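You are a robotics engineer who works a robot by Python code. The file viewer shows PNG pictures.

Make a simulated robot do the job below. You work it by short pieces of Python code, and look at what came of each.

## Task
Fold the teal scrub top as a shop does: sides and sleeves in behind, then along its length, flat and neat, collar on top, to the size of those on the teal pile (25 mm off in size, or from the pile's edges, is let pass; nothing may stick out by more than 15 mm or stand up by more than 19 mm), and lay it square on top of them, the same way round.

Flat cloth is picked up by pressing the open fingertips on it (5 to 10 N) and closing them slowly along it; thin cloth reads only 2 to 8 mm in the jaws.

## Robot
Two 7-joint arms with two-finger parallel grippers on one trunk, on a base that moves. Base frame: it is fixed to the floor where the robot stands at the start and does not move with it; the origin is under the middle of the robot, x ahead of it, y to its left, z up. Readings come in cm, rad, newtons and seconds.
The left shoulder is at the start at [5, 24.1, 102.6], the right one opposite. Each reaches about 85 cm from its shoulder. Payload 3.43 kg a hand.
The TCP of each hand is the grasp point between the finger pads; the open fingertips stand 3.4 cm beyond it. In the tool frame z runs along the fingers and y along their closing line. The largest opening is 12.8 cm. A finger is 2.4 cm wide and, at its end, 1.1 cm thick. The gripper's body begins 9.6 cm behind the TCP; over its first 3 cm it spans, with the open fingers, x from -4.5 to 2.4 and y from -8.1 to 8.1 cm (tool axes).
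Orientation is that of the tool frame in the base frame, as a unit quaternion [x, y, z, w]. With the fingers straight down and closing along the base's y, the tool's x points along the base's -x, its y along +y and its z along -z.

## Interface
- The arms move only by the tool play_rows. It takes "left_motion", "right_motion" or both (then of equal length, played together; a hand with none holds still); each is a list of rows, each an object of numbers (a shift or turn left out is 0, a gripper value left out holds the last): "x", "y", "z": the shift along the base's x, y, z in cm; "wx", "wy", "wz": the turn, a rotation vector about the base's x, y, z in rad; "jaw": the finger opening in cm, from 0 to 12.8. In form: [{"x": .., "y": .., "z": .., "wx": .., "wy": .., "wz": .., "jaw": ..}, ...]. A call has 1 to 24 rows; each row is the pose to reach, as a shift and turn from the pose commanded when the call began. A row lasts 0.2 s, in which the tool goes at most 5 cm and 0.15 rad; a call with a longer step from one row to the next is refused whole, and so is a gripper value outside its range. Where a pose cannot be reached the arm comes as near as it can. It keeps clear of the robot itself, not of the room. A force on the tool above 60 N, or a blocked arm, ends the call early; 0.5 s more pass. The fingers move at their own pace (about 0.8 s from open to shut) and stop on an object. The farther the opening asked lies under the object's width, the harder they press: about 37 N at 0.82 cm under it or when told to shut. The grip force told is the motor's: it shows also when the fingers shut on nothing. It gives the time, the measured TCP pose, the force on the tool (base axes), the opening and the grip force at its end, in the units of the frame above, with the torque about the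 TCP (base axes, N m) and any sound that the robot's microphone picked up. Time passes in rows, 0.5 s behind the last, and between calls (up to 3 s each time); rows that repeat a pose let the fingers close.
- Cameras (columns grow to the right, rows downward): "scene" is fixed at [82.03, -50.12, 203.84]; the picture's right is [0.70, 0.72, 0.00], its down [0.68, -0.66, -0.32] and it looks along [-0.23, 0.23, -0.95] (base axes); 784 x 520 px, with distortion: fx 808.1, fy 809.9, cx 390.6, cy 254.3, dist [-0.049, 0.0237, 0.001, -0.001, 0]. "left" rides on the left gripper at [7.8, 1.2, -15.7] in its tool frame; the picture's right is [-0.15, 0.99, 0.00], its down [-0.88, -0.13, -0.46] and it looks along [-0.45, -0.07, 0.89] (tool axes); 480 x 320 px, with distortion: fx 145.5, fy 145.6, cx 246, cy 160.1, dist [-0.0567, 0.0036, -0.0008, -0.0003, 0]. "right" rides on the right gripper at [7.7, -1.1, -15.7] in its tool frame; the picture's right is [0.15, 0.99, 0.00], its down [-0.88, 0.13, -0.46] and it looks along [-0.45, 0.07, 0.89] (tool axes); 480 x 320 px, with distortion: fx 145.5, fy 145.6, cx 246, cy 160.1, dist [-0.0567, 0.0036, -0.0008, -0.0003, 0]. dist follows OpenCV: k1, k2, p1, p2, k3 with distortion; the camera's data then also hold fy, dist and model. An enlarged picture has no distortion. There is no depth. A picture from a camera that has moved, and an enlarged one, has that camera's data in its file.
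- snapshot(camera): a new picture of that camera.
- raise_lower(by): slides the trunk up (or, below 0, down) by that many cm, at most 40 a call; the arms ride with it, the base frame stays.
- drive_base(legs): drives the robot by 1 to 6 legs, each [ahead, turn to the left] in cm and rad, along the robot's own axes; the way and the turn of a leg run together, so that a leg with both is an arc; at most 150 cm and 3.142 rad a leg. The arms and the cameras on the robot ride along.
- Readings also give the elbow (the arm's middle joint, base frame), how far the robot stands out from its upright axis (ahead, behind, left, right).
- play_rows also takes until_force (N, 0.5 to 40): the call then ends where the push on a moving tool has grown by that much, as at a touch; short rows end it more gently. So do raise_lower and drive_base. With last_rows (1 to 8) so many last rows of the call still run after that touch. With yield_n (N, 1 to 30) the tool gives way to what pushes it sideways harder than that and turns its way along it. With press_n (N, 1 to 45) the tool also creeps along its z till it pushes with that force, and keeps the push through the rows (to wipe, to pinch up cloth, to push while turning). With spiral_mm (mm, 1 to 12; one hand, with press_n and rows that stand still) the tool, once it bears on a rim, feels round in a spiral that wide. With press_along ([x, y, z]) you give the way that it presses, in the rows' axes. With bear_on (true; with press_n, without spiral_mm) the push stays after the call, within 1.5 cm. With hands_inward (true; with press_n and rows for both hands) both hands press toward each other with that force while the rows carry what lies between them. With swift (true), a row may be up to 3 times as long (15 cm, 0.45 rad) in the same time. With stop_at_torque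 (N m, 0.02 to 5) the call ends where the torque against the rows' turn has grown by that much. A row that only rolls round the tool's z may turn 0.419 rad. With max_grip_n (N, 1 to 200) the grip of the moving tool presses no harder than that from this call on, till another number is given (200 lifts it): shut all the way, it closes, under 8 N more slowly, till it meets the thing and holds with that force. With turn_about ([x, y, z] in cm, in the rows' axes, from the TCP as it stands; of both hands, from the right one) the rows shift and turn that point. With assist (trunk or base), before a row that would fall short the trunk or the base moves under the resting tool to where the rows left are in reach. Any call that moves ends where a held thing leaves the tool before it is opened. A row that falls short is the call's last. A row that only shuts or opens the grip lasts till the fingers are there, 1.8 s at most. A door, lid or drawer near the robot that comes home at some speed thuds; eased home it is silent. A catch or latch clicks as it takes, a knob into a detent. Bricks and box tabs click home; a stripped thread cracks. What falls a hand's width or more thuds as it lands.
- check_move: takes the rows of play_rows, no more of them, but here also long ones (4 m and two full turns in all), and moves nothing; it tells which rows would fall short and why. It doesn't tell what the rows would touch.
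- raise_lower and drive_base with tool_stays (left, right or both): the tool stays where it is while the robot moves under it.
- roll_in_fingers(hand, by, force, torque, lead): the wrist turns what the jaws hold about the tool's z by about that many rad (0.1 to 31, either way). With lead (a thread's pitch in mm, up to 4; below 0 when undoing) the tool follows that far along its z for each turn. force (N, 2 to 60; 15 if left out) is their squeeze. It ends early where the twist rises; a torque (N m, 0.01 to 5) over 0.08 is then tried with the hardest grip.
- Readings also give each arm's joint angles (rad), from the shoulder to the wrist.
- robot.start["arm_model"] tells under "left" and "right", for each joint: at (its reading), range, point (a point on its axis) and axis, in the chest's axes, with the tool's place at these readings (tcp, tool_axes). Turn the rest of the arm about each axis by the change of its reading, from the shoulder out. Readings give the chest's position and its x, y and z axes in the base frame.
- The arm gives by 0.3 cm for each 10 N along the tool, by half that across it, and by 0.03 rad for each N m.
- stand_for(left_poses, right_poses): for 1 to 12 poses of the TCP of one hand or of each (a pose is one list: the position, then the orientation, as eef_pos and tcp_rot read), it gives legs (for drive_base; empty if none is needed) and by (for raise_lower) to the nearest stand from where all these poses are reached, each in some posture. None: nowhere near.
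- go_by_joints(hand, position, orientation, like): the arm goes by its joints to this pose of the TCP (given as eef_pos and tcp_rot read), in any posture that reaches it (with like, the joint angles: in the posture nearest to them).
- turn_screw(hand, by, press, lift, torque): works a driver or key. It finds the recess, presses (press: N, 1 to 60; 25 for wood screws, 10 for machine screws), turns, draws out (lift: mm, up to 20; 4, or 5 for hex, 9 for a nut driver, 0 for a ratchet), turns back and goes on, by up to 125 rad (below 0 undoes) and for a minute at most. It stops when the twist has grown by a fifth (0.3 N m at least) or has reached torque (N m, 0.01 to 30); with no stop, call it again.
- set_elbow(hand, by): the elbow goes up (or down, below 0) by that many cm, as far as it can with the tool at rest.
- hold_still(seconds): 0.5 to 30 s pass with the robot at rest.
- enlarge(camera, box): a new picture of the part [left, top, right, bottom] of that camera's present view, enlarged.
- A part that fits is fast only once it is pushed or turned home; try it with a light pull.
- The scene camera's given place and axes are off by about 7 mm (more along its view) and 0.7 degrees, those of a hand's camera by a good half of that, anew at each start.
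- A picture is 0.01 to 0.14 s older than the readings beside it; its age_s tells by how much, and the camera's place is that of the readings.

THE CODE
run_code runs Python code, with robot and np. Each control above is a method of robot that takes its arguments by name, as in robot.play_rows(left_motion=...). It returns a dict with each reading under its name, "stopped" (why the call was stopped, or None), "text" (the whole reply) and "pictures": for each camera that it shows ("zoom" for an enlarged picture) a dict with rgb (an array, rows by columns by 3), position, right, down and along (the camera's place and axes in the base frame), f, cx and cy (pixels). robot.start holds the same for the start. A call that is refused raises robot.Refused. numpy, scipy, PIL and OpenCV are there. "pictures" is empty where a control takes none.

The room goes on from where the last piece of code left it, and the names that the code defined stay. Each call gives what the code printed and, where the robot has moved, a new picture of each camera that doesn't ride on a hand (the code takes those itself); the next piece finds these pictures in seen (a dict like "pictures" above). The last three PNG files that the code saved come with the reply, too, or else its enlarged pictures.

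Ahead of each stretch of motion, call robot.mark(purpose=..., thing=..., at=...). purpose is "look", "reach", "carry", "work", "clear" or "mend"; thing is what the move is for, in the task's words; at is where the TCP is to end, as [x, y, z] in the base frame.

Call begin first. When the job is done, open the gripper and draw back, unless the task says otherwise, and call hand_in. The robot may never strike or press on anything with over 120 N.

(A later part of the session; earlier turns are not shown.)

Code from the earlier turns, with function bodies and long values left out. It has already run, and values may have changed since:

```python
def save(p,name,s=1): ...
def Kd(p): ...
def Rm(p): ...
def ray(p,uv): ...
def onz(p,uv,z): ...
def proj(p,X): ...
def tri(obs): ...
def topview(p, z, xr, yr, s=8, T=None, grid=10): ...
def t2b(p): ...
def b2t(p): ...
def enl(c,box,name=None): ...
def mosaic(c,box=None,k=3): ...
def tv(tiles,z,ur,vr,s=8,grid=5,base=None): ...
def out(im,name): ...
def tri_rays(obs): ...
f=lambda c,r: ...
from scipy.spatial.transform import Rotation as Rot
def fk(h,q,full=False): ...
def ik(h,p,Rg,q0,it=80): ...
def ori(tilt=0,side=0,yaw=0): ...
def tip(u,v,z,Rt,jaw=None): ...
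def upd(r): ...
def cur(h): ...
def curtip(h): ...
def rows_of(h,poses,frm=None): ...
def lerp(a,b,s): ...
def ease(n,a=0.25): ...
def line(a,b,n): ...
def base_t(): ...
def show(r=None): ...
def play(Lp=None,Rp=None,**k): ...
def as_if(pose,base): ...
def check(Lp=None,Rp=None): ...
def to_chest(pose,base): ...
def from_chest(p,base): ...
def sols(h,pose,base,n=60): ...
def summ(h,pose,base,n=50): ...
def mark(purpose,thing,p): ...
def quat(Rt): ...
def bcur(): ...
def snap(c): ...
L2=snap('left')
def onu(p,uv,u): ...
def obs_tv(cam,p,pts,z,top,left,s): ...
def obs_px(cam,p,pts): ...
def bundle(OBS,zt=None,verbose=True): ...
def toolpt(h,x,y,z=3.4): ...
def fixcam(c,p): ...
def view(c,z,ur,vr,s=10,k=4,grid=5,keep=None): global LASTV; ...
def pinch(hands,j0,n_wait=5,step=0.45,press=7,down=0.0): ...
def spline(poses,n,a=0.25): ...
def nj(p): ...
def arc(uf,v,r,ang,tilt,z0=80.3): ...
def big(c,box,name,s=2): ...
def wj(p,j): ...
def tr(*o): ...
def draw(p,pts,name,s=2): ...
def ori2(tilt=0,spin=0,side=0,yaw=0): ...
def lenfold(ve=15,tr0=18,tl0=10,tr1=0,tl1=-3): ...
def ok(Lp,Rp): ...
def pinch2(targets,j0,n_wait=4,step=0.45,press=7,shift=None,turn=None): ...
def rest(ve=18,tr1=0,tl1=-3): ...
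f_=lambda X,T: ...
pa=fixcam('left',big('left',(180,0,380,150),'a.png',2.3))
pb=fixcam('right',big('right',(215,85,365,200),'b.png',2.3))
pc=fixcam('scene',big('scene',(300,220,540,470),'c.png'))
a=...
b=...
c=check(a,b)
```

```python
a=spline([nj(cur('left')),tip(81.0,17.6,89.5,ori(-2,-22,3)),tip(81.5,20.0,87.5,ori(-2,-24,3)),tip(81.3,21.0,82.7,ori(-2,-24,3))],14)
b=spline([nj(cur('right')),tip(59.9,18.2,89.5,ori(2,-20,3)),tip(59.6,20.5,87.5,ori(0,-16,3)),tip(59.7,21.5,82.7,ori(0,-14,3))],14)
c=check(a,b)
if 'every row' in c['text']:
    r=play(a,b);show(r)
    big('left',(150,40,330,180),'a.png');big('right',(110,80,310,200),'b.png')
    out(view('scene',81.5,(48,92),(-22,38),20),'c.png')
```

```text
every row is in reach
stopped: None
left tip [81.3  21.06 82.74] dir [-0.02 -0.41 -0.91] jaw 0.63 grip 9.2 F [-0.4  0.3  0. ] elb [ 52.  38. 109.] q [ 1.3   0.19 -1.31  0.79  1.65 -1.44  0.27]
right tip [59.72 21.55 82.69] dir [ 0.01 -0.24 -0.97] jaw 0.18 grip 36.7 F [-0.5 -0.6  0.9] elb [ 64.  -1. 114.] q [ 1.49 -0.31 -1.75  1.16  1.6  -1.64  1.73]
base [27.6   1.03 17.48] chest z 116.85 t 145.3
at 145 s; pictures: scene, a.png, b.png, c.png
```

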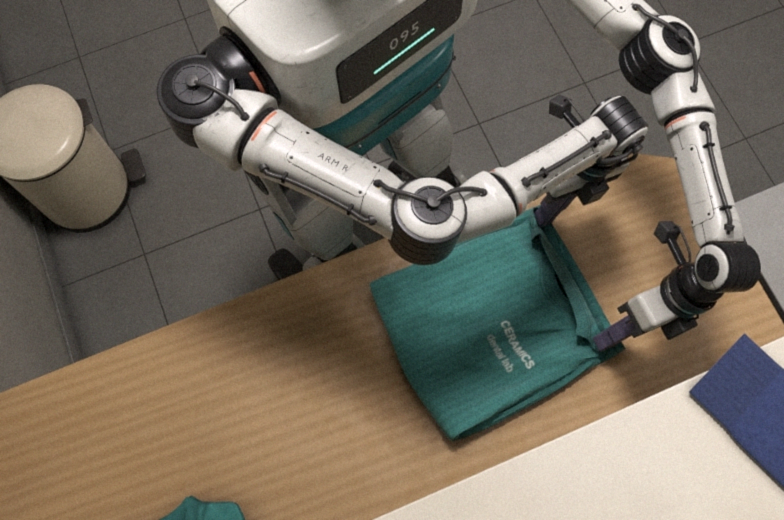

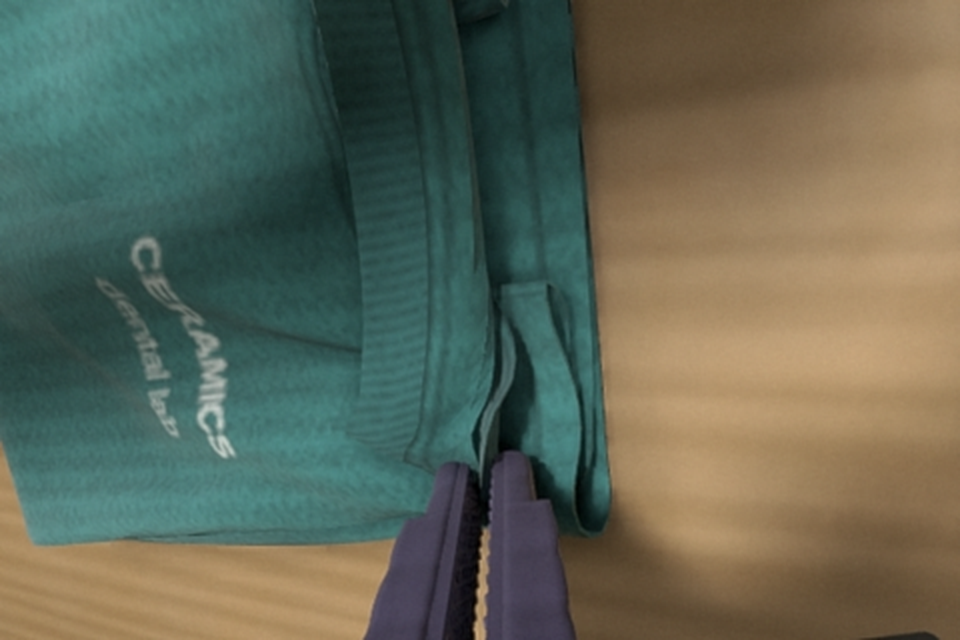

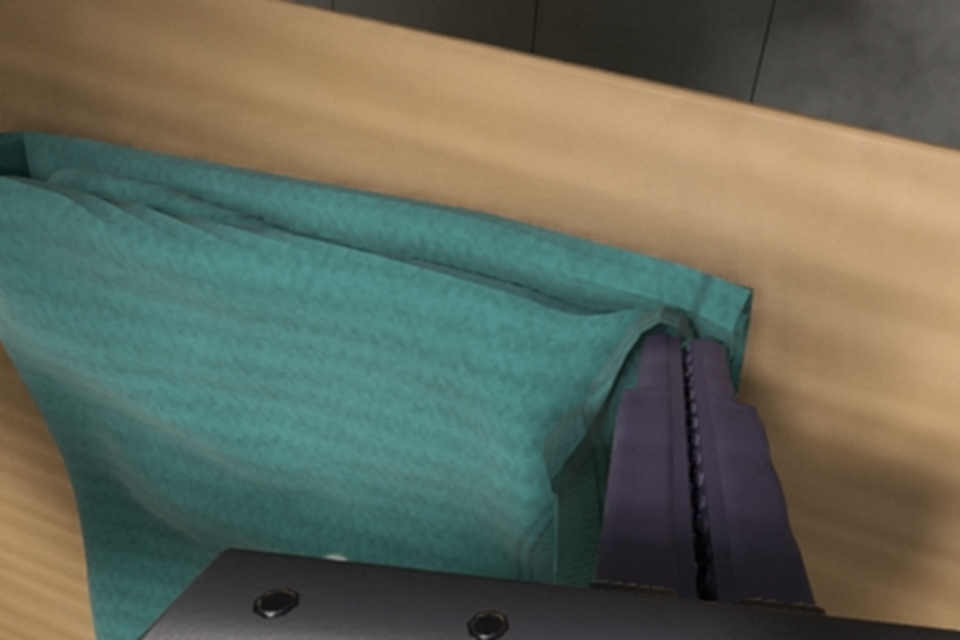

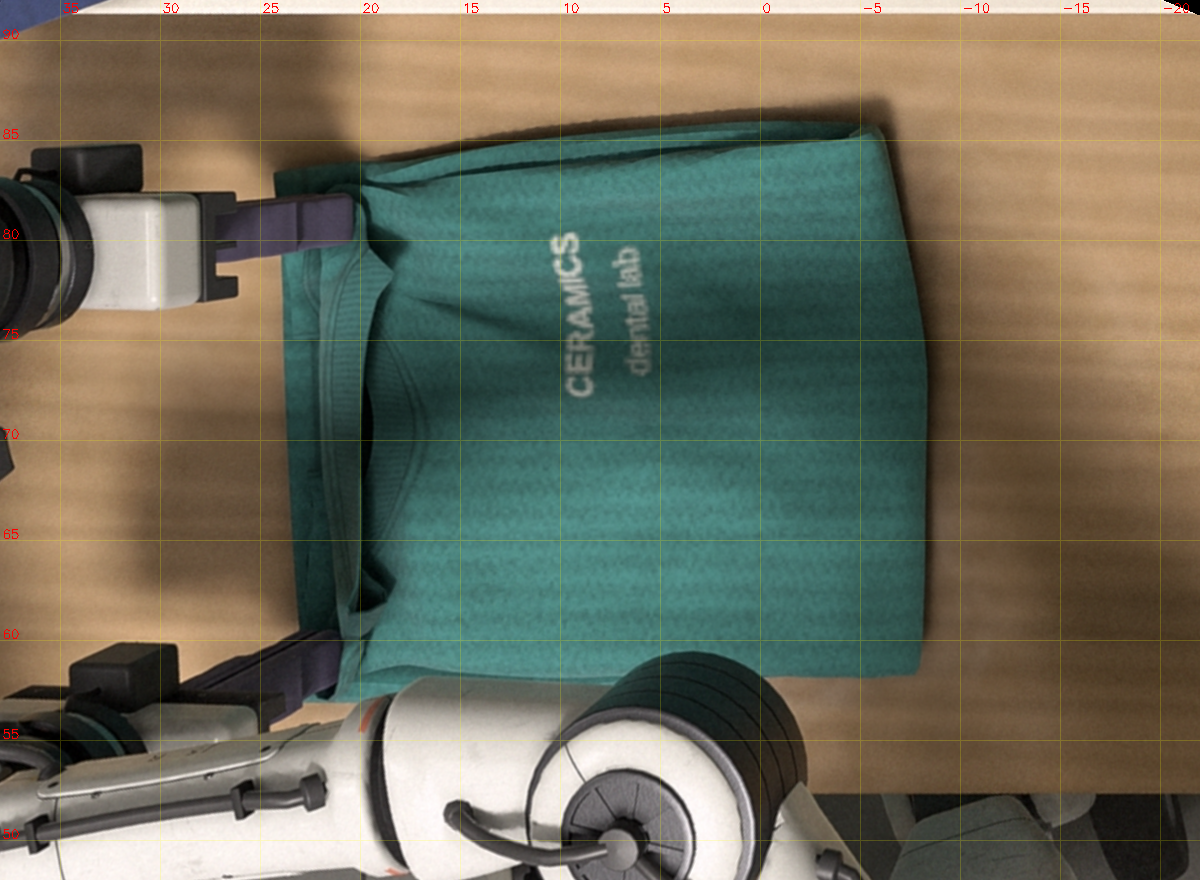

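```python
pl=cur('left');pr=cur('right');tl=curtip('left');tr_=curtip('right')
a=[tip(tl[0],tl[1]+j/2-0.3,tl[2],pl[1],j) for j in (1.3,2.0,2.2)];b=[tip(tr_[0],tr_[1]+j/2-0.1,tr_[2],pr[1],j) for j in (0.9,1.6,1.8)]
a+=spline([a[-1],tip(80.5,25,82.45,ori(-2,-14,3),2.2),tip(79.5,28.5,81.9,ori(-2,-6,3),2.2),tip(79,31.5,82.2,ori(-2,-2,3),2.6),tip(79,32,88,ori(0,0,3),4)],16)
b+=spline([b[-1],tip(59.8,25,82.5,ori(0,-7,3),1.8),tip(59.8,27.5,82.5,ori(0,0,3),1.8),tip(60,29,83.5,ori(0,3,3),2.4),tip(60,28,88,ori(3,3,3),4)],16)
c=check(a,b)
if 'every row' in c['text']:
    mark('clear','teal scrub top, shoulders',b[-1][0])
    r=play(a,b);show(r)
    big('left',(90,20,300,190),'a.png');big('right',(90,70,290,200),'b.png')
    out(view('scene',81.5,(48,92),(-22,38),20),'c.png')
```

```text
right hand would fall short: row 2, 3, 4, 5, 6, 7 (row 2: the arm would meet the robot's body; short by 0.6 cm and 0.0 rad; another posture of the arm reaches the last pose; with assist the robot looks for a place from which the rows are in reach)
at 145 s; pictures: scene
```

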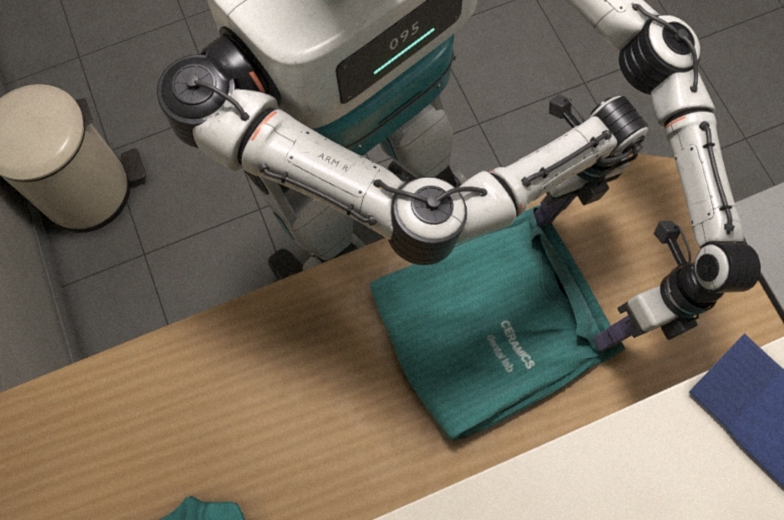

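```python
b=[tip(tr_[0],tr_[1]+j/2-0.1,tr_[2],ori(0,s,3),j) for j,s in ((0.9,-12.5),(1.6,-11),(1.8,-10))]
b+=spline([b[-1],tip(59.8,25,82.5,ori(0,-3,3),1.8),tip(59.8,27.5,82.5,ori(0,3,3),1.8),tip(60,29,83.5,ori(0,6,3),2.4),tip(60,28,88,ori(3,4,3),4)],16)
c=check(a,b)
if 'every row' in c['text']:
    mark('clear','teal scrub top, shoulders',b[-1][0])
    r=play(a,b);show(r)
    big('left',(90,20,300,190),'a.png');big('right',(90,70,290,200),'b.png')
    out(view('scene',81.5,(48,92),(-22,38),20),'c.png')
```

```text
every row is in reach
stopped: None
left tip [78.98 31.98 87.95] dir [ 0. -0. -1.] jaw 4.04 grip 0.1 F [ 1.1 -0.6 -1.1] elb [ 51.  43. 114.] q [ 1.47  0.35 -1.44  1.09  1.44 -1.61  0.48]
right tip [59.96 27.96 88.03] dir [ 0.04  0.07 -1.  ] jaw 3.98 grip 0.1 F [-1.3 -0.4 -0.5] elb [ 65.  -3. 117.] q [ 1.57 -0.22 -1.63  1.33  1.52 -1.46  1.81]
base [27.6   1.03 17.48] chest z 116.76 t 149.7
at 150 s; pictures: scene, a.png, b.png, c.png
```

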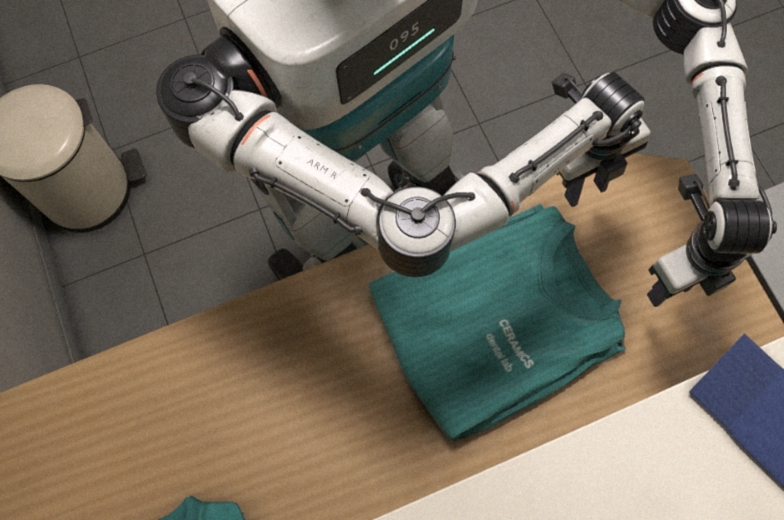

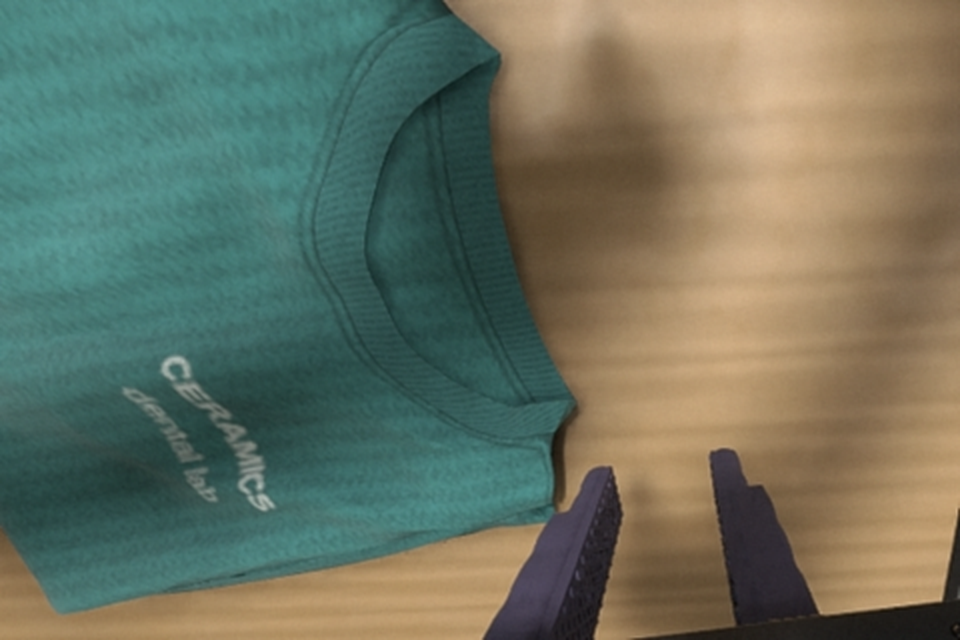

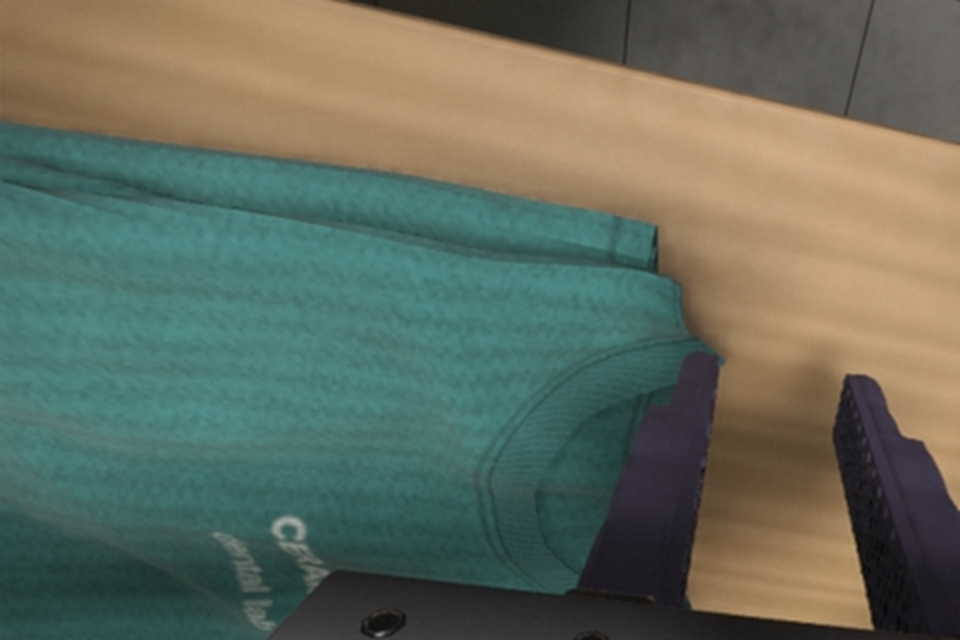

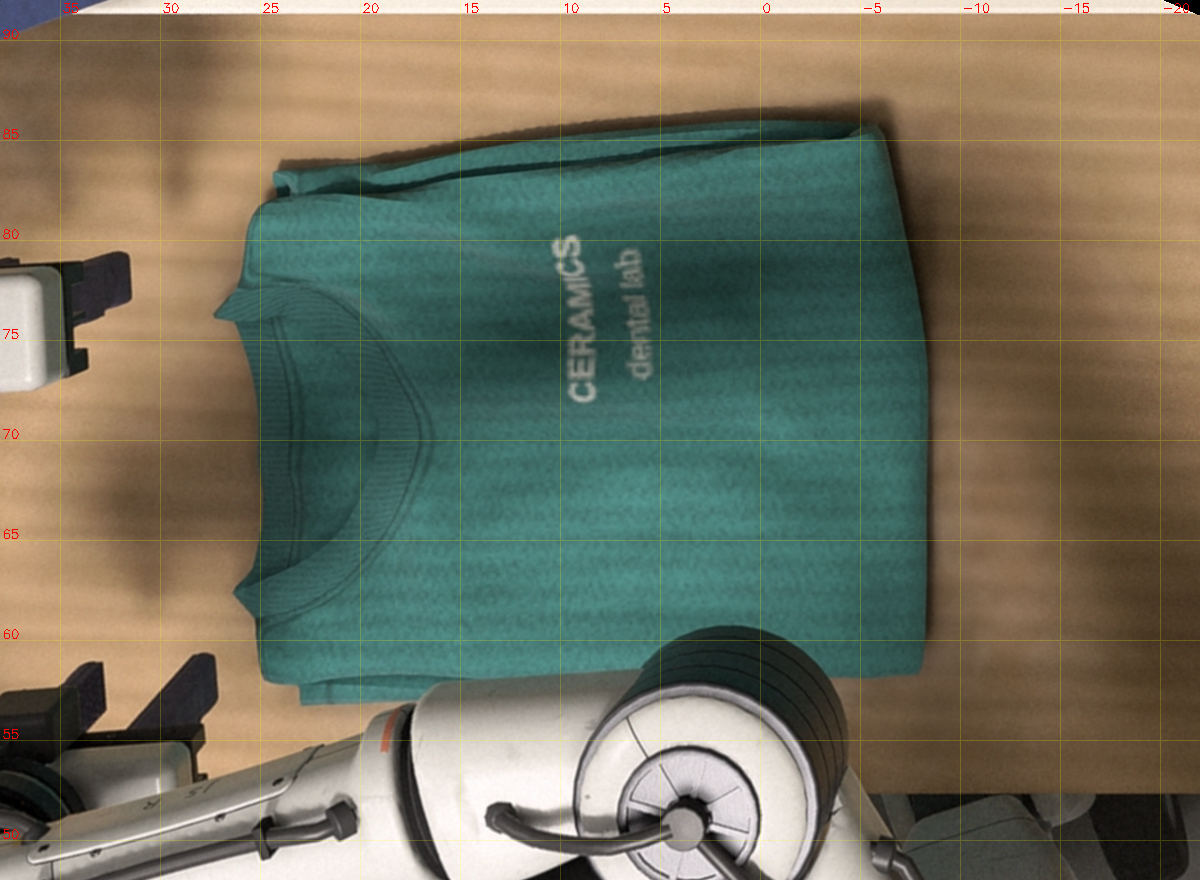

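```python
from scipy.ndimage import gaussian_filter,uniform_filter
def tiles(c,z,ur,vr,k):
    b=fixcam(c,snap(c));W,H=(784,520) if c=='scene' else (480,320)
    A,B=np.meshgrid(np.linspace(*ur,25),np.linspace(*vr,25));uv=proj(b,t2b(np.c_[A.ravel(),B.ravel(),np.full(A.size,z)]))
    uv=uv[(uv[:,0]>-30)&(uv[:,0]<W+30)&(uv[:,1]>-30)&(uv[:,1]<H+30)]
    box=(max(0,uv[:,0].min()),max(0,uv[:,1].min()),min(W,uv[:,0].max()),min(H if c=='scene' else 250,uv[:,1].max()))
    return [fixcam(c,t) for t in mosaic(c,box,k)]
def hmap(TA,TB,ur,vr,zs,s=10,win=2.4):
    sc=[]
    for z in zs:
        f=[]
        for T in (TA,TB):
            im=tv(T,z,ur,vr,s,0).astype(float);g=np.log(im.sum(2)+20);g=gaussian_filter(g,0.9)-gaussian_filter(g,4);f.append(g)
        w=win*s/2.5
        sc.append(gaussian_filter(f[0]*f[1],w)/np.sqrt(gaussian_filter(f[0]**2,w)*gaussian_filter(f[1]**2,w)+1e-12))
    sc=np.array(sc);return np.array(zs)[sc.argmax(0)],sc.max(0)
def htable(H,Q,ur,vr,s=10,step=2,thr=0.3):
    print('      '+' '.join('%4d'%v for v in np.arange(vr[1]-1,vr[0],-step)))
    for u in np.arange(ur[1]-1,ur[0],-step):
        i=int((ur[1]-u)*s);print('%5.0f '%u+' '.join(('%4.1f'%(H[i,int((vr[1]-v)*s)]-80) if Q[i,int((vr[1]-v)*s)]>thr else '   .') for v in np.arange(vr[1]-1,vr[0],-step)))
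ur,vr=(54,89),(-11,30)
TS=tiles('scene',82,ur,vr,5);TL=tiles('left',82,ur,vr,5);TR=tiles('right',82,ur,vr,5)
zs=np.arange(79.6,85.6,0.15)
H,Q=hmap(TS,TL,ur,vr,zs);htable(H,Q,ur,vr)
H2,Q2=hmap(TS,TR,ur,vr,zs);htable(H2,Q2,ur,vr)
big('right',(100,70,200,137),'a.png');big('left',(90,120,220,207),'b.png')
```

```text
29   27   25   23   21   19   17   15   13   11    9    7    5    3    1   -1   -3   -5   -7   -9
   88  2.8    .  5.5  5.5  5.5    .  0.1  0.1  0.1  0.1  0.2  0.2  0.1  0.1  0.4  0.5  0.5  0.4  2.8  2.9
   86    .    .    .    .    .  0.2  0.4  0.4  0.4  0.4  0.4  0.2  0.1  0.1  0.1  2.9  2.9  2.9  2.9  2.8
   84    .    .    .    .  0.2  0.4  3.8    .  3.8  3.8  0.4  2.9  2.9  3.2  3.1  2.9  2.9    .    .    .
   82  3.4    .  0.4  2.8  2.8  3.2  2.6  2.6  2.9  3.1  2.9  2.9  2.8  2.9  3.1  3.1  3.2  5.3    .    .
   80    .  1.4  1.4    .  2.9  2.9  2.6  4.9  3.2  3.1  3.1  2.8  2.6  5.3  1.9  2.2  2.3  2.6    .    .
   78  0.2  0.8  1.3  2.3  2.2  5.0  2.2  2.0  1.9  2.0  2.0  2.6  2.6  5.3  1.6  1.4  1.9  2.2    .    .
   76  0.2  0.2    .    .  1.9  1.9  2.5  2.0  2.0  1.9  2.0  2.2  2.3  2.3  1.4  1.4  1.4  1.4    .    .
   74  0.1  0.1  0.1  1.0  1.1  2.2  2.2  2.6  2.8  2.9  2.9  2.9  2.6  2.8  2.3  1.9  1.4  1.4  1.3    .
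   72 -0.1 -0.1  0.1  1.0  1.1  1.3    .  1.9  2.2  2.9  2.9  2.9  2.9  2.8  2.3  2.3  1.9  1.7  1.6    .
   70 -0.1  0.1  0.1  1.4  1.1    .  1.6  1.6  1.3  1.4  2.8  2.9  2.0  2.2  2.2  2.2  2.0  2.0    .    .
   68 -0.1  0.1  0.1  1.6  1.7    .  2.5  2.3  1.6  1.6  2.5  2.6  2.8  2.9  1.7  2.6  2.2  2.6    .    .
   66 -0.2 -0.1 -0.1  1.7  1.7  1.9  2.5  2.5  2.5  2.5  2.5  2.5  2.6  2.9  3.4  3.8  3.8  2.5    .    .
   64 -0.1 -0.1  1.7  1.7  1.7  1.7  2.9  2.9  2.6  2.5  2.5  3.2  3.4  3.5  3.7  4.0  1.3  1.7    .    .
   62 -0.1  0.2  1.4  1.9  1.9  2.6  2.9  3.4  3.1  3.1  3.2  3.2  3.5    .    .    . -0.1  1.4    .    .
   60    .  2.2    .    .  4.7  5.5    .    .    .    .  2.6    .    .    .    .    .    .    .    .    .
   58    .    .    .    .  4.4    .    .    .    .    .    .    .    .    .    .    .    .    .    .    .
   56    .    .    .    .    .    .    .    .    .    .    .    .    .  0.2    .    .    .    .    .    .
        29   27   25   23   21   19   17   15   13   11    9    7    5    3    1   -1   -3   -5   -7   -9
   88  0.7  0.5  0.5  1.9  1.9  2.0  3.5  0.8  0.8  2.6  2.5  2.3  2.3    .  5.2  5.0  2.9  2.9  2.9  2.8
   86  1.9  1.9  1.9    .  4.0  3.8  3.5  3.2  2.9  2.6  2.5  2.3  2.3    .  5.2  5.0  2.8  2.8  2.6  2.8
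   84 -0.4  3.4    .  4.0  4.0  4.7  3.5  3.2  4.0  3.8  3.7  3.5  3.5    .  0.8  4.7  1.1    .  2.3  2.3
   82 -0.2  4.6    .  4.9  4.7  4.6  4.6    .  3.8  3.7  3.5  3.4  3.4    .    .    .    .    .  1.9  1.9
   80    .    .    .    .  4.7  4.6  4.6    .  5.3    .    .  2.6  2.6    .  1.7  2.2    .    .    .    .
   78 -0.2    . -0.2    .    .    .  0.1  0.1  0.1    .    .  2.5  2.5    .  1.6  1.6  1.9  5.0    .    .
   76  1.9    .    .    .    .    .  1.3  1.3  2.3    .  2.0  2.3  2.3  2.3  3.8  1.4  1.4  5.2    .  1.3
   74  2.9    .    .    .    . -0.1  2.3  4.4  4.4    .  2.9  5.0  2.5  4.9  4.9  3.8  2.6  1.6    .  1.3
   72  0.2    .    .    .    .  5.0    .    .    .  2.8  2.9  2.9  2.9 -0.1  0.1  2.3  4.1  1.7    .    .
   70  0.1    .    .    .    .    .  1.6  1.6  1.4  2.9  2.9  3.4  4.7  4.7  0.1  2.2  2.0  5.3    .    .
   68  0.1    .    .    .  1.9  2.0  2.3  5.5  5.5  5.5  2.5  2.5  2.6  2.9  3.2  0.4  0.7  0.8    .    .
   66  0.2    .    .  1.7  1.7  1.9  2.6 -0.4  2.5  2.5  2.5  2.5  2.8  3.2  3.5  3.8  2.5  1.0  2.2  2.2
   64  0.2    .    .  1.9  1.7  2.2  2.9  1.3  2.6  2.6  2.6  1.1  3.2  3.5  3.7  2.2  4.1  5.5    .    .
   62  0.2  0.5  1.1  1.9  2.0  0.7  3.1  3.4  1.4  3.1  3.2  3.2 -0.1 -0.1  0.2  2.2    .    .    .    .
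   60    .    .    .    .  2.6  2.8  3.1  3.4  3.4  3.1  2.9    .    . -0.4  0.2    .    .    .    .    .
   58    .    .    .    . -0.4    .    .  0.1  4.1  4.1 -0.1    .  0.4  3.8    .    .    .    .    .  2.6
   56  3.2    .  0.5  1.0    .    .    .  1.3  1.1  1.0    .    .  0.4  5.2    .    .    .  0.2  0.2  0.1
at 150 s; pictures: a.png, b.png
```

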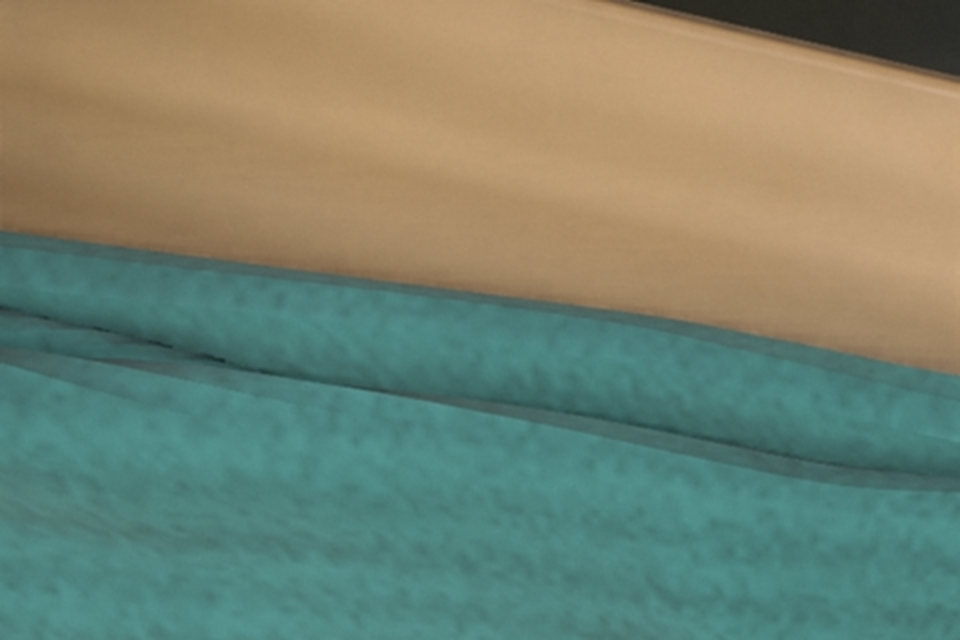

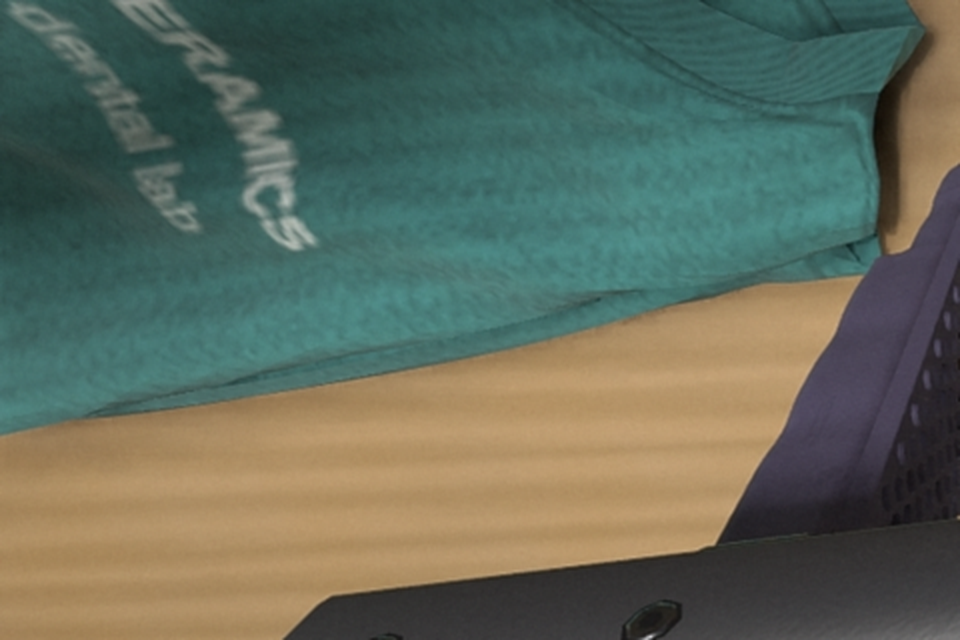

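```python
print('bracket',b2t(onz(fixcam('left',zs_ if 'zs_' in globals() else L2),[(97/3,816/3),(228/3,793/3)],129.3)).round(1))
HW=9.85
def pair(c,yaw,phi,spin,jaw=None,splay=0,hw=None,toe=(0,0)):
    hw=hw or HW;d=np.array([np.cos(np.radians(yaw)),np.sin(np.radians(yaw)),0]);c=np.array(c,float)
    return (tip(*(c+hw*d),ori2(-splay,spin,-phi,yaw+toe[0]),jaw),tip(*(c-hw*d),ori2(splay,spin,-phi,yaw+toe[1]),jaw))
bn=tuple(base_t())+(0,)
def chain(spin,BP):
    ch=[(pair((70.15,21.5,81),3.3,8,spin,splay=3),bn),(pair((70.8,10,92),3.3,20,spin),bn),(pair((70,2,105),3.3,28,spin),bn),(pair((68,4,113),25,30,spin),bn),(pair((69,8,114),65,35,spin),bn),(pair((70,14,114),105,45,spin),bn),
        (pair((95,-46,112.5),85,70,spin),BP),(pair((113,-51.5,112),91,75,spin),BP),(pair((113,-51.5,108),91,75,spin),BP),(pair((101,-51.5,98),91,50,spin),BP),(pair((88,-51.5,87),91,15,spin),BP),(pair((86.8,-51.5,85),91,8,spin),BP)]
    Lp=[as_if(p[0],b) for p,b in ch];Rp=[as_if(p[1],b) for p,b in ch]
    if spin: 
        Lp=[tip(*curtip('left'),ori2(0,s,0,3)) for s in(spin/3,spin*2/3)]+Lp;Rp=[tip(*curtip('right'),ori2(3,s,3,3)) for s in(spin/3,spin*2/3)]+Rp
    return Lp,Rp
for spin in (0,-180):
    for BP in [(34,-20,-20,0),(34,-24,-16,0),(35,-22,-18,0)]:
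        print(spin,BP,ok(*chain(spin,BP)))
```

```text
bracket [[ 98.1 -62.1 129.3]
 [114.5 -60.3 129.3]]
0 (34, -20, -20, 0) l:row 6 (row 6: joint 6, 7 at its end; short by 0.4
0 (34, -24, -16, 0) l:row 6 (row 6: joint 6, 7 at its end; short by 0.4
0 (35, -22, -18, 0) l:row 6 (row 6: joint 6, 7 at its end; short by 0.4
-180 (34, -20, -20, 0) l:row 3, 4, 11, 12 (row 3: joint 3, 7 at its end; short by 0.8;r:row 2, 3, 4, 5, 6, 7, 8, 9, 10, 11 (row 2: the arm would meet the robot's b
-180 (34, -24, -16, 0) l:row 3, 4, 9 (row 3: joint 3, 7 at its end; short by 0.8;r:row 2, 3, 4, 5, 6, 7, 8, 9 (row 2: the arm would meet the robot's body; sho
-180 (35, -22, -18, 0) l:row 3, 4, 9 (row 3: joint 3, 7 at its end; short by 0.8;r:row 2, 3, 4, 5, 6, 7, 8, 9 (row 2: the arm would meet the robot's body; sho
at 150 s; pictures: scene
```

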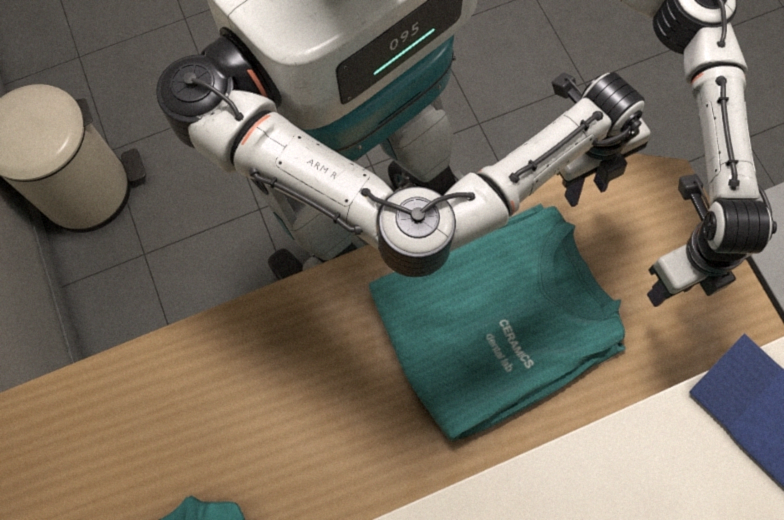

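```python
BP=(34,-20,-20,14.2)
for n,pp,b in [('carry',pair((72,12,113),100,50,0),tuple(base_t())+(14.2,)),('in',pair((95,-46,112.5),85,70,0),BP),('touch',pair((113,-51.5,110),91,75,0),BP),('mid',pair((101,-51.5,98),91,50,0),BP),('end',pair((86.8,-51.5,85),91,8,0),BP)]:
    for h,p in zip(('left','right'),pp):
        o=[s for s in sols(h,p,b,60) if s[1][1]<1.57 and s[1][5]<0 and s[1][2]<0.3]
        o=sorted(o,key=lambda s:s[2][2]);print(n,h,len(o))
        for s in ([o[0],o[len(o)//2],o[-1]] if o else []): print('    m%.2f'%s[0],s[1].round(2),s[2].round(0))
```

```text
carry left 15
    m0.03 [ 1.57  0.45 -1.03  2.28  0.99 -1.98  2.95] [ 49.  45. 118.]
    m0.03 [ 1.62  0.47 -1.07  2.28  1.02 -1.94  2.97] [ 48.  46. 119.]
    m0.03 [ 2.94  0.27 -2.34  2.28  1.55 -0.7  -2.96] [ 30.  34. 146.]
carry right 8
    m0.03 [ 1.88  0.55 -1.28  2.35  1.22 -1.98  0.19] [ 69. -27. 126.]
    m0.06 [ 1.91  0.56 -1.31  2.35  1.24 -1.95  0.2 ] [ 68. -27. 126.]
    m0.16 [ 2.4   0.58 -1.76  2.35  1.42 -1.54  0.3 ] [ 62. -29. 136.]
in left 22
    m0.03 [ 0.78 -0.37 -0.51  1.74 -0.74 -1.6   2.07] [ 63. -18.  98.]
    m0.17 [ 1.07 -0.01 -0.87  1.74 -0.28 -1.84  2.48] [ 72. -10. 103.]
    m0.03 [ 2.58 -0.26 -2.54  1.74  1.28 -0.94 -2.44] [ 60. -13. 141.]
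in right 20
    m0.04 [ 0.79 -0.36  0.14  1.85 -0.03 -1.44 -1.93] [ 55. -42.  98.]
    m0.66 [ 1.76  0.79 -1.65  1.85  0.62 -0.86 -0.34] [ 45. -72. 121.]
    m0.03 [ 2.41  0.48 -2.54  1.85  0.41 -0.53  0.51] [ 45. -64. 136.]
touch left 21
    m0.03 [ 1.21 -0.37 -0.38  0.7  -0.81 -1.1   2.57] [ 69. -20. 108.]
    m0.03 [ 1.51 -0.13 -1.41  0.7   0.13 -1.23  2.97] [ 73. -15. 115.]
    m0.03 [ 1.89 -0.29 -2.54  0.71  1.17 -0.97 -2.94] [ 70. -18. 125.]
touch right 18
    m0.39 [ 1.27 -0.02 -0.12  0.63  0.58 -0.64 -2.02] [ 59. -54. 109.]
    m0.59 [ 1.6   0.26 -1.67  0.63  1.66 -0.23 -1.56] [ 57. -60. 118.]
    m0.03 [ 1.81  0.14 -2.47  0.62 -2.47 -0.11 -2.97] [ 58. -58. 123.]
mid left 18
    m0.03 [ 0.98 -0.37 -0.49  1.08 -0.49 -1.56  2.43] [ 66. -19. 102.]
    m0.03 [ 0.98 -0.37 -0.49  1.08 -0.49 -1.56  2.43] [ 66. -19. 102.]
    m0.03 [ 1.87 -0.13 -2.15  1.09  1.22 -1.2  -2.97] [ 73. -14. 125.]
mid right 15
    m0.43 [ 0.97  0.03 -0.07  1.18  0.33 -1.3  -1.83] [ 55. -54. 101.]
    m0.94 [ 1.38  0.54 -1.27  1.18  1.11 -0.84 -1.26] [ 51. -67. 112.]
    m0.11 [ 1.98  0.37 -2.46  1.18  1.99 -0.27 -1.24] [ 53. -63. 127.]
end left 12
    m0.03 [ 0.97 -0.37 -0.42  0.96  0.04 -1.88  2.49] [ 66. -19. 102.]
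    m0.03 [ 0.97 -0.37 -0.42  0.96  0.04 -1.88  2.49] [ 66. -19. 102.]
    m0.04 [ 1.52 -0.05 -1.68  0.96  1.45 -1.43  2.97] [ 75. -13. 115.]
end right 7
    m0.17 [ 1.    0.05 -0.17  0.98  0.22 -1.84 -1.8 ] [ 56. -55. 102.]
    m0.29 [ 1.1   0.27 -0.66  0.98  0.74 -1.72 -1.57] [ 54. -61. 105.]
    m0.62 [ 1.65  0.42 -1.94  0.98  1.8  -1.19 -1.41] [ 54. -64. 118.]
at 150 s; pictures: none, as the robot has not moved
```

```python
def pair(c,yaw,phi,jaw=None,splay=(0,0),hw=None,toe=(0,0),dl=(0,0,0),dr=(0,0,0)):
    hw=hw or HW;d=np.array([np.cos(np.radians(yaw)),np.sin(np.radians(yaw)),0]);c=np.array(c,float)
    return (tip(*(c+hw*d+dl),ori2(splay[0],-180,-phi,yaw+toe[0]),jaw),tip(*(c-hw*d+dr),ori2(splay[1],0,-phi,yaw+toe[1]),jaw))
B_=tuple(base_t())+(14.2,)
for n,pp,b in [('pinch',pair((70.15,21.5,81),3.3,8),B_),('pinch t10',pair((70.15,21.5,81),3.3,8,splay=(10,10)),B_),('lift',pair((70.8,10,92),3.3,20),B_),('top',pair((70,2,105),3.3,28),B_),('carry',pair((72,12,113),100,50),B_),('touch',pair((113,-51.5,110),91,75),BP),('end',pair((86.8,-51.5,85),91,8),BP)]:
    o=[s for s in sols('left',pp[0],b,60) if s[1][1]<1.57 and s[1][5]<0 and s[1][2]<0.3]
    o=sorted(o,key=lambda s:s[2][2]);print(n,len(o))
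    for s in ([o[0],max(o,key=lambda s:s[0]),o[-1]] if o else []): print('    m%.2f'%s[0],s[1].round(2),s[2].round(0))
def chain(BP,sp,phi0=8):
    ch=[(pair((70.15,21.5,81),3.3,phi0,splay=sp),bn),(pair((70.15,18.8,81),3.3,phi0,splay=sp),bn),(pair((70.8,10,92),6,20,splay=sp),bn),(pair((70,2,105),12,28,splay=sp),bn),(pair((68,4,113),30,30),bn),(pair((69,8,114),65,35),bn),(pair((72,13,113),100,50),bn),
        (pair((95,-46,112.5),85,70),BP),(pair((113,-51.5,112),91,75),BP),(pair((113,-51.5,108),91,75),BP),(pair((101,-51.5,98),91,50),BP),(pair((88,-51.5,87),91,15),BP),(pair((86.8,-51.5,85),91,8),BP)]
    Lp=[as_if(p[0],b) for p,b in ch];Rp=[as_if(p[1],b) for p,b in ch]
    return [tip(*curtip('left'),ori2(0,s,0,3)) for s in(-60,-120)]+Lp,[nj(cur('right'))]*2+Rp
for sp in [(0,3),(8,10),(15,15)]:
    for BP_ in [(34,-20,-20,0),(34,-24,-16,0)]: print(sp,BP_,ok(*chain(BP_,sp)))
```

```text
pinch 8
    m0.19 [ 0.98 -0.02 -0.61  1.01  0.64 -1.81 -2.81] [ 51.  32. 101.]
    m0.41 [ 1.34  0.2  -1.45  1.01  1.46 -1.44 -2.6 ] [ 53.  38. 110.]
    m0.41 [ 1.34  0.2  -1.45  1.01  1.46 -1.44 -2.6 ] [ 53.  38. 110.]
pinch t10 11
    m0.06 [ 0.74 -0.13 -0.32  1.31  0.25 -1.85 -2.94] [48. 28. 95.]
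    m0.61 [ 1.4   0.34 -1.61  1.31  1.42 -1.21 -2.39] [ 51.  42. 112.]
    m0.15 [ 1.86  0.12 -2.42  1.31  2.2  -0.71 -2.54] [ 53.  37. 124.]
lift 6
    m0.18 [ 1.17 -0.11 -0.7   1.02  0.98 -1.82 -2.56] [ 54.  30. 106.]
    m0.45 [ 1.39  0.05 -1.2   1.01  1.5  -1.56 -2.47] [ 54.  35. 112.]
    m0.43 [ 1.74  0.06 -1.89  1.02  2.18 -1.21 -2.57] [ 54.  35. 122.]
top 11
    m0.09 [ 1.36 -0.28 -0.52  0.94  1.02 -1.92 -2.42] [ 56.  25. 112.]
    m0.37 [ 1.72 -0.03 -1.39  0.94  1.95 -1.47 -2.38] [ 55.  32. 122.]
    m0.37 [ 1.72 -0.03 -1.39  0.94  1.95 -1.47 -2.38] [ 55.  32. 122.]
carry 11
    m0.03 [ 1.57  0.45 -1.03  2.28  0.99 -1.98 -0.2 ] [ 49.  45. 118.]
    m0.24 [ 2.12  0.59 -1.56  2.28  1.25 -1.52  0.03] [ 42.  47. 131.]
    m0.24 [ 2.56  0.51 -1.98  2.28  1.4  -1.14  0.12] [ 36.  43. 140.]
touch 17
    m0.03 [ 1.21 -0.37 -0.38  0.7  -0.81 -1.1  -0.57] [ 69. -20. 109.]
    m0.27 [ 1.55 -0.13 -1.52  0.7   0.24 -1.22 -0.12] [ 74. -15. 116.]
    m0.18 [ 1.83 -0.22 -2.29  0.7   0.94 -1.05  0.15] [ 72. -17. 123.]
end 12
    m0.03 [ 0.97 -0.37 -0.42  0.95  0.04 -1.88 -0.65] [ 66. -19. 102.]
    m0.35 [ 1.4  -0.05 -1.44  0.96  1.21 -1.55 -0.21] [ 74. -13. 112.]
    m0.03 [ 1.91 -0.28 -2.54  0.96  2.43 -1.   -0.35] [ 70. -18. 125.]
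(0, 3) (34, -20, -20, 0) ok
(0, 3) (34, -24, -16, 0) ok
(8, 10) (34, -20, -20, 0) ok
(8, 10) (34, -24, -16, 0) ok
(15, 15) (34, -20, -20, 0) ok
(15, 15) (34, -24, -16, 0) ok
at 150 s; pictures: scene
```

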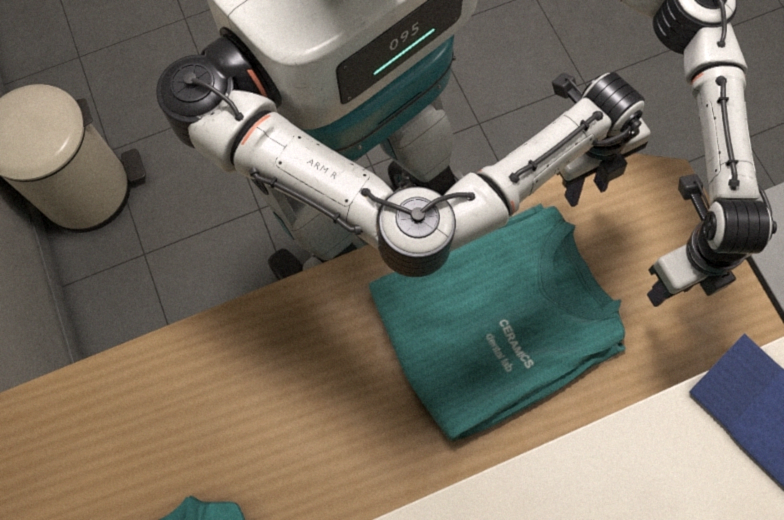

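```python
HW=10.3;J0=5.7
hL,hR=pair((70.1,21.3,84.3),3.1,6.5,J0,splay=(-3,3))
tl=curtip('left');a=[]
n=24
for s in ease(n,0.12):
    t=tl+(hL[0]+3.4*hL[1][:,2]-tl)*np.array([s,s,max(0,s*2-1)**1.5])
    a.append(tip(*t,ori2(-3*s,-180*s,-6.5*s,3),4+(J0-4)*s))
b=[lerp(cur('right'),hR,s) for s in ease(n)]
c=check(a,b)
if 'every row' in c['text']:
    mark('reach','folded scrub top, shoulder corners',hR[0])
    r=play(a,b);show(r)
    big('left',(170,90,330,197),'a.png');big('right',(170,90,330,197),'b.png')
    out(view('scene',81.5,(48,92),(-22,38),20),'c.png')
```

```text
left hand would fall short: row 24 (row 24: joint 3, 7 at its end (1 is at the shoulder); short by 0.1 cm and 0.367 rad; another posture of the arm reaches the last pose; with assist the robot looks for a place from which the rows are in reach)
at 150 s; pictures: scene
```

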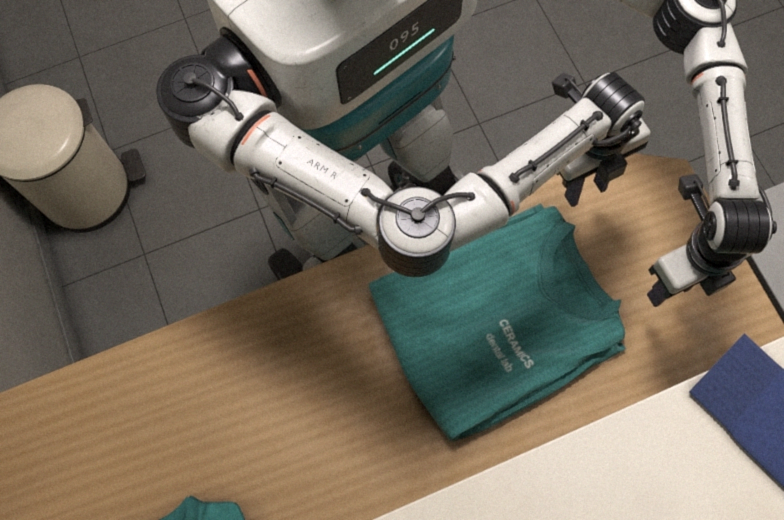

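```python
def rows_of(h,poses,frm=None):
    p0,Rq,_=frm or cur(h);rows=[];wp=np.zeros(3)
    for p,Rt,j in poses:
        d=t2b(p-p0);w=t2b(Rot.from_matrix(Rt@Rq.T).as_rotvec());nw=np.linalg.norm(w)
        if nw>2:
            w2=w*(nw-2*np.pi)/nw
            if np.linalg.norm(w2-wp)<np.linalg.norm(w-wp): w=w2
        wp=w
        row=dict(x=d[0],y=d[1],z=d[2],wx=w[0],wy=w[1],wz=w[2]);row={k:round(float(x),4) for k,x in row.items()}
        if j is not None: row['jaw']=round(float(np.clip(j,0,12.8)),2)
        rows.append(row)
    return rows
print(rows_of('left',a)[-2:])
c=check(a,b)
if 'every row' in c['text']:
    mark('reach','folded scrub top, shoulder corners',hR[0])
    r=play(a,b);show(r)
    big('left',(170,90,330,197),'a.png');big('right',(170,90,330,197),'b.png')
    out(view('scene',81.5,(48,92),(-22,38),20),'c.png')
```

```text
[{'x': -2.0321, 'y': -9.5481, 'z': -3.57, 'wx': -0.1306, 'wy': -0.1426, 'wz': -3.1103, 'jaw': 5.68}, {'x': -2.0521, 'y': -9.6418, 'z': -3.6765, 'wx': -0.1311, 'wy': -0.1475, 'wz': -3.1407, 'jaw': 5.7}]
every row is in reach
stopped: None
left tip [80.32 21.86 84.26] dir [-0.05 -0.12 -0.99] jaw 5.62 grip 0.0 F [ 1.3  0.2 -0.1] elb [ 54.  37. 112.] q [ 1.4   0.13 -1.45  0.89  1.51 -1.54 -2.64]
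right tip [59.85 20.83 84.25] dir [ 0.06 -0.1  -0.99] jaw 5.47 grip 0.0 F [-0.5  0.2  0.3] elb [ 66.  -5. 115.] q [ 1.53 -0.16 -1.72  1.45  1.52 -1.54  1.86]
base [27.6   1.04 17.48] chest z 117.0 t 154.9
at 155 s; pictures: scene, a.png, b.png, c.png
```

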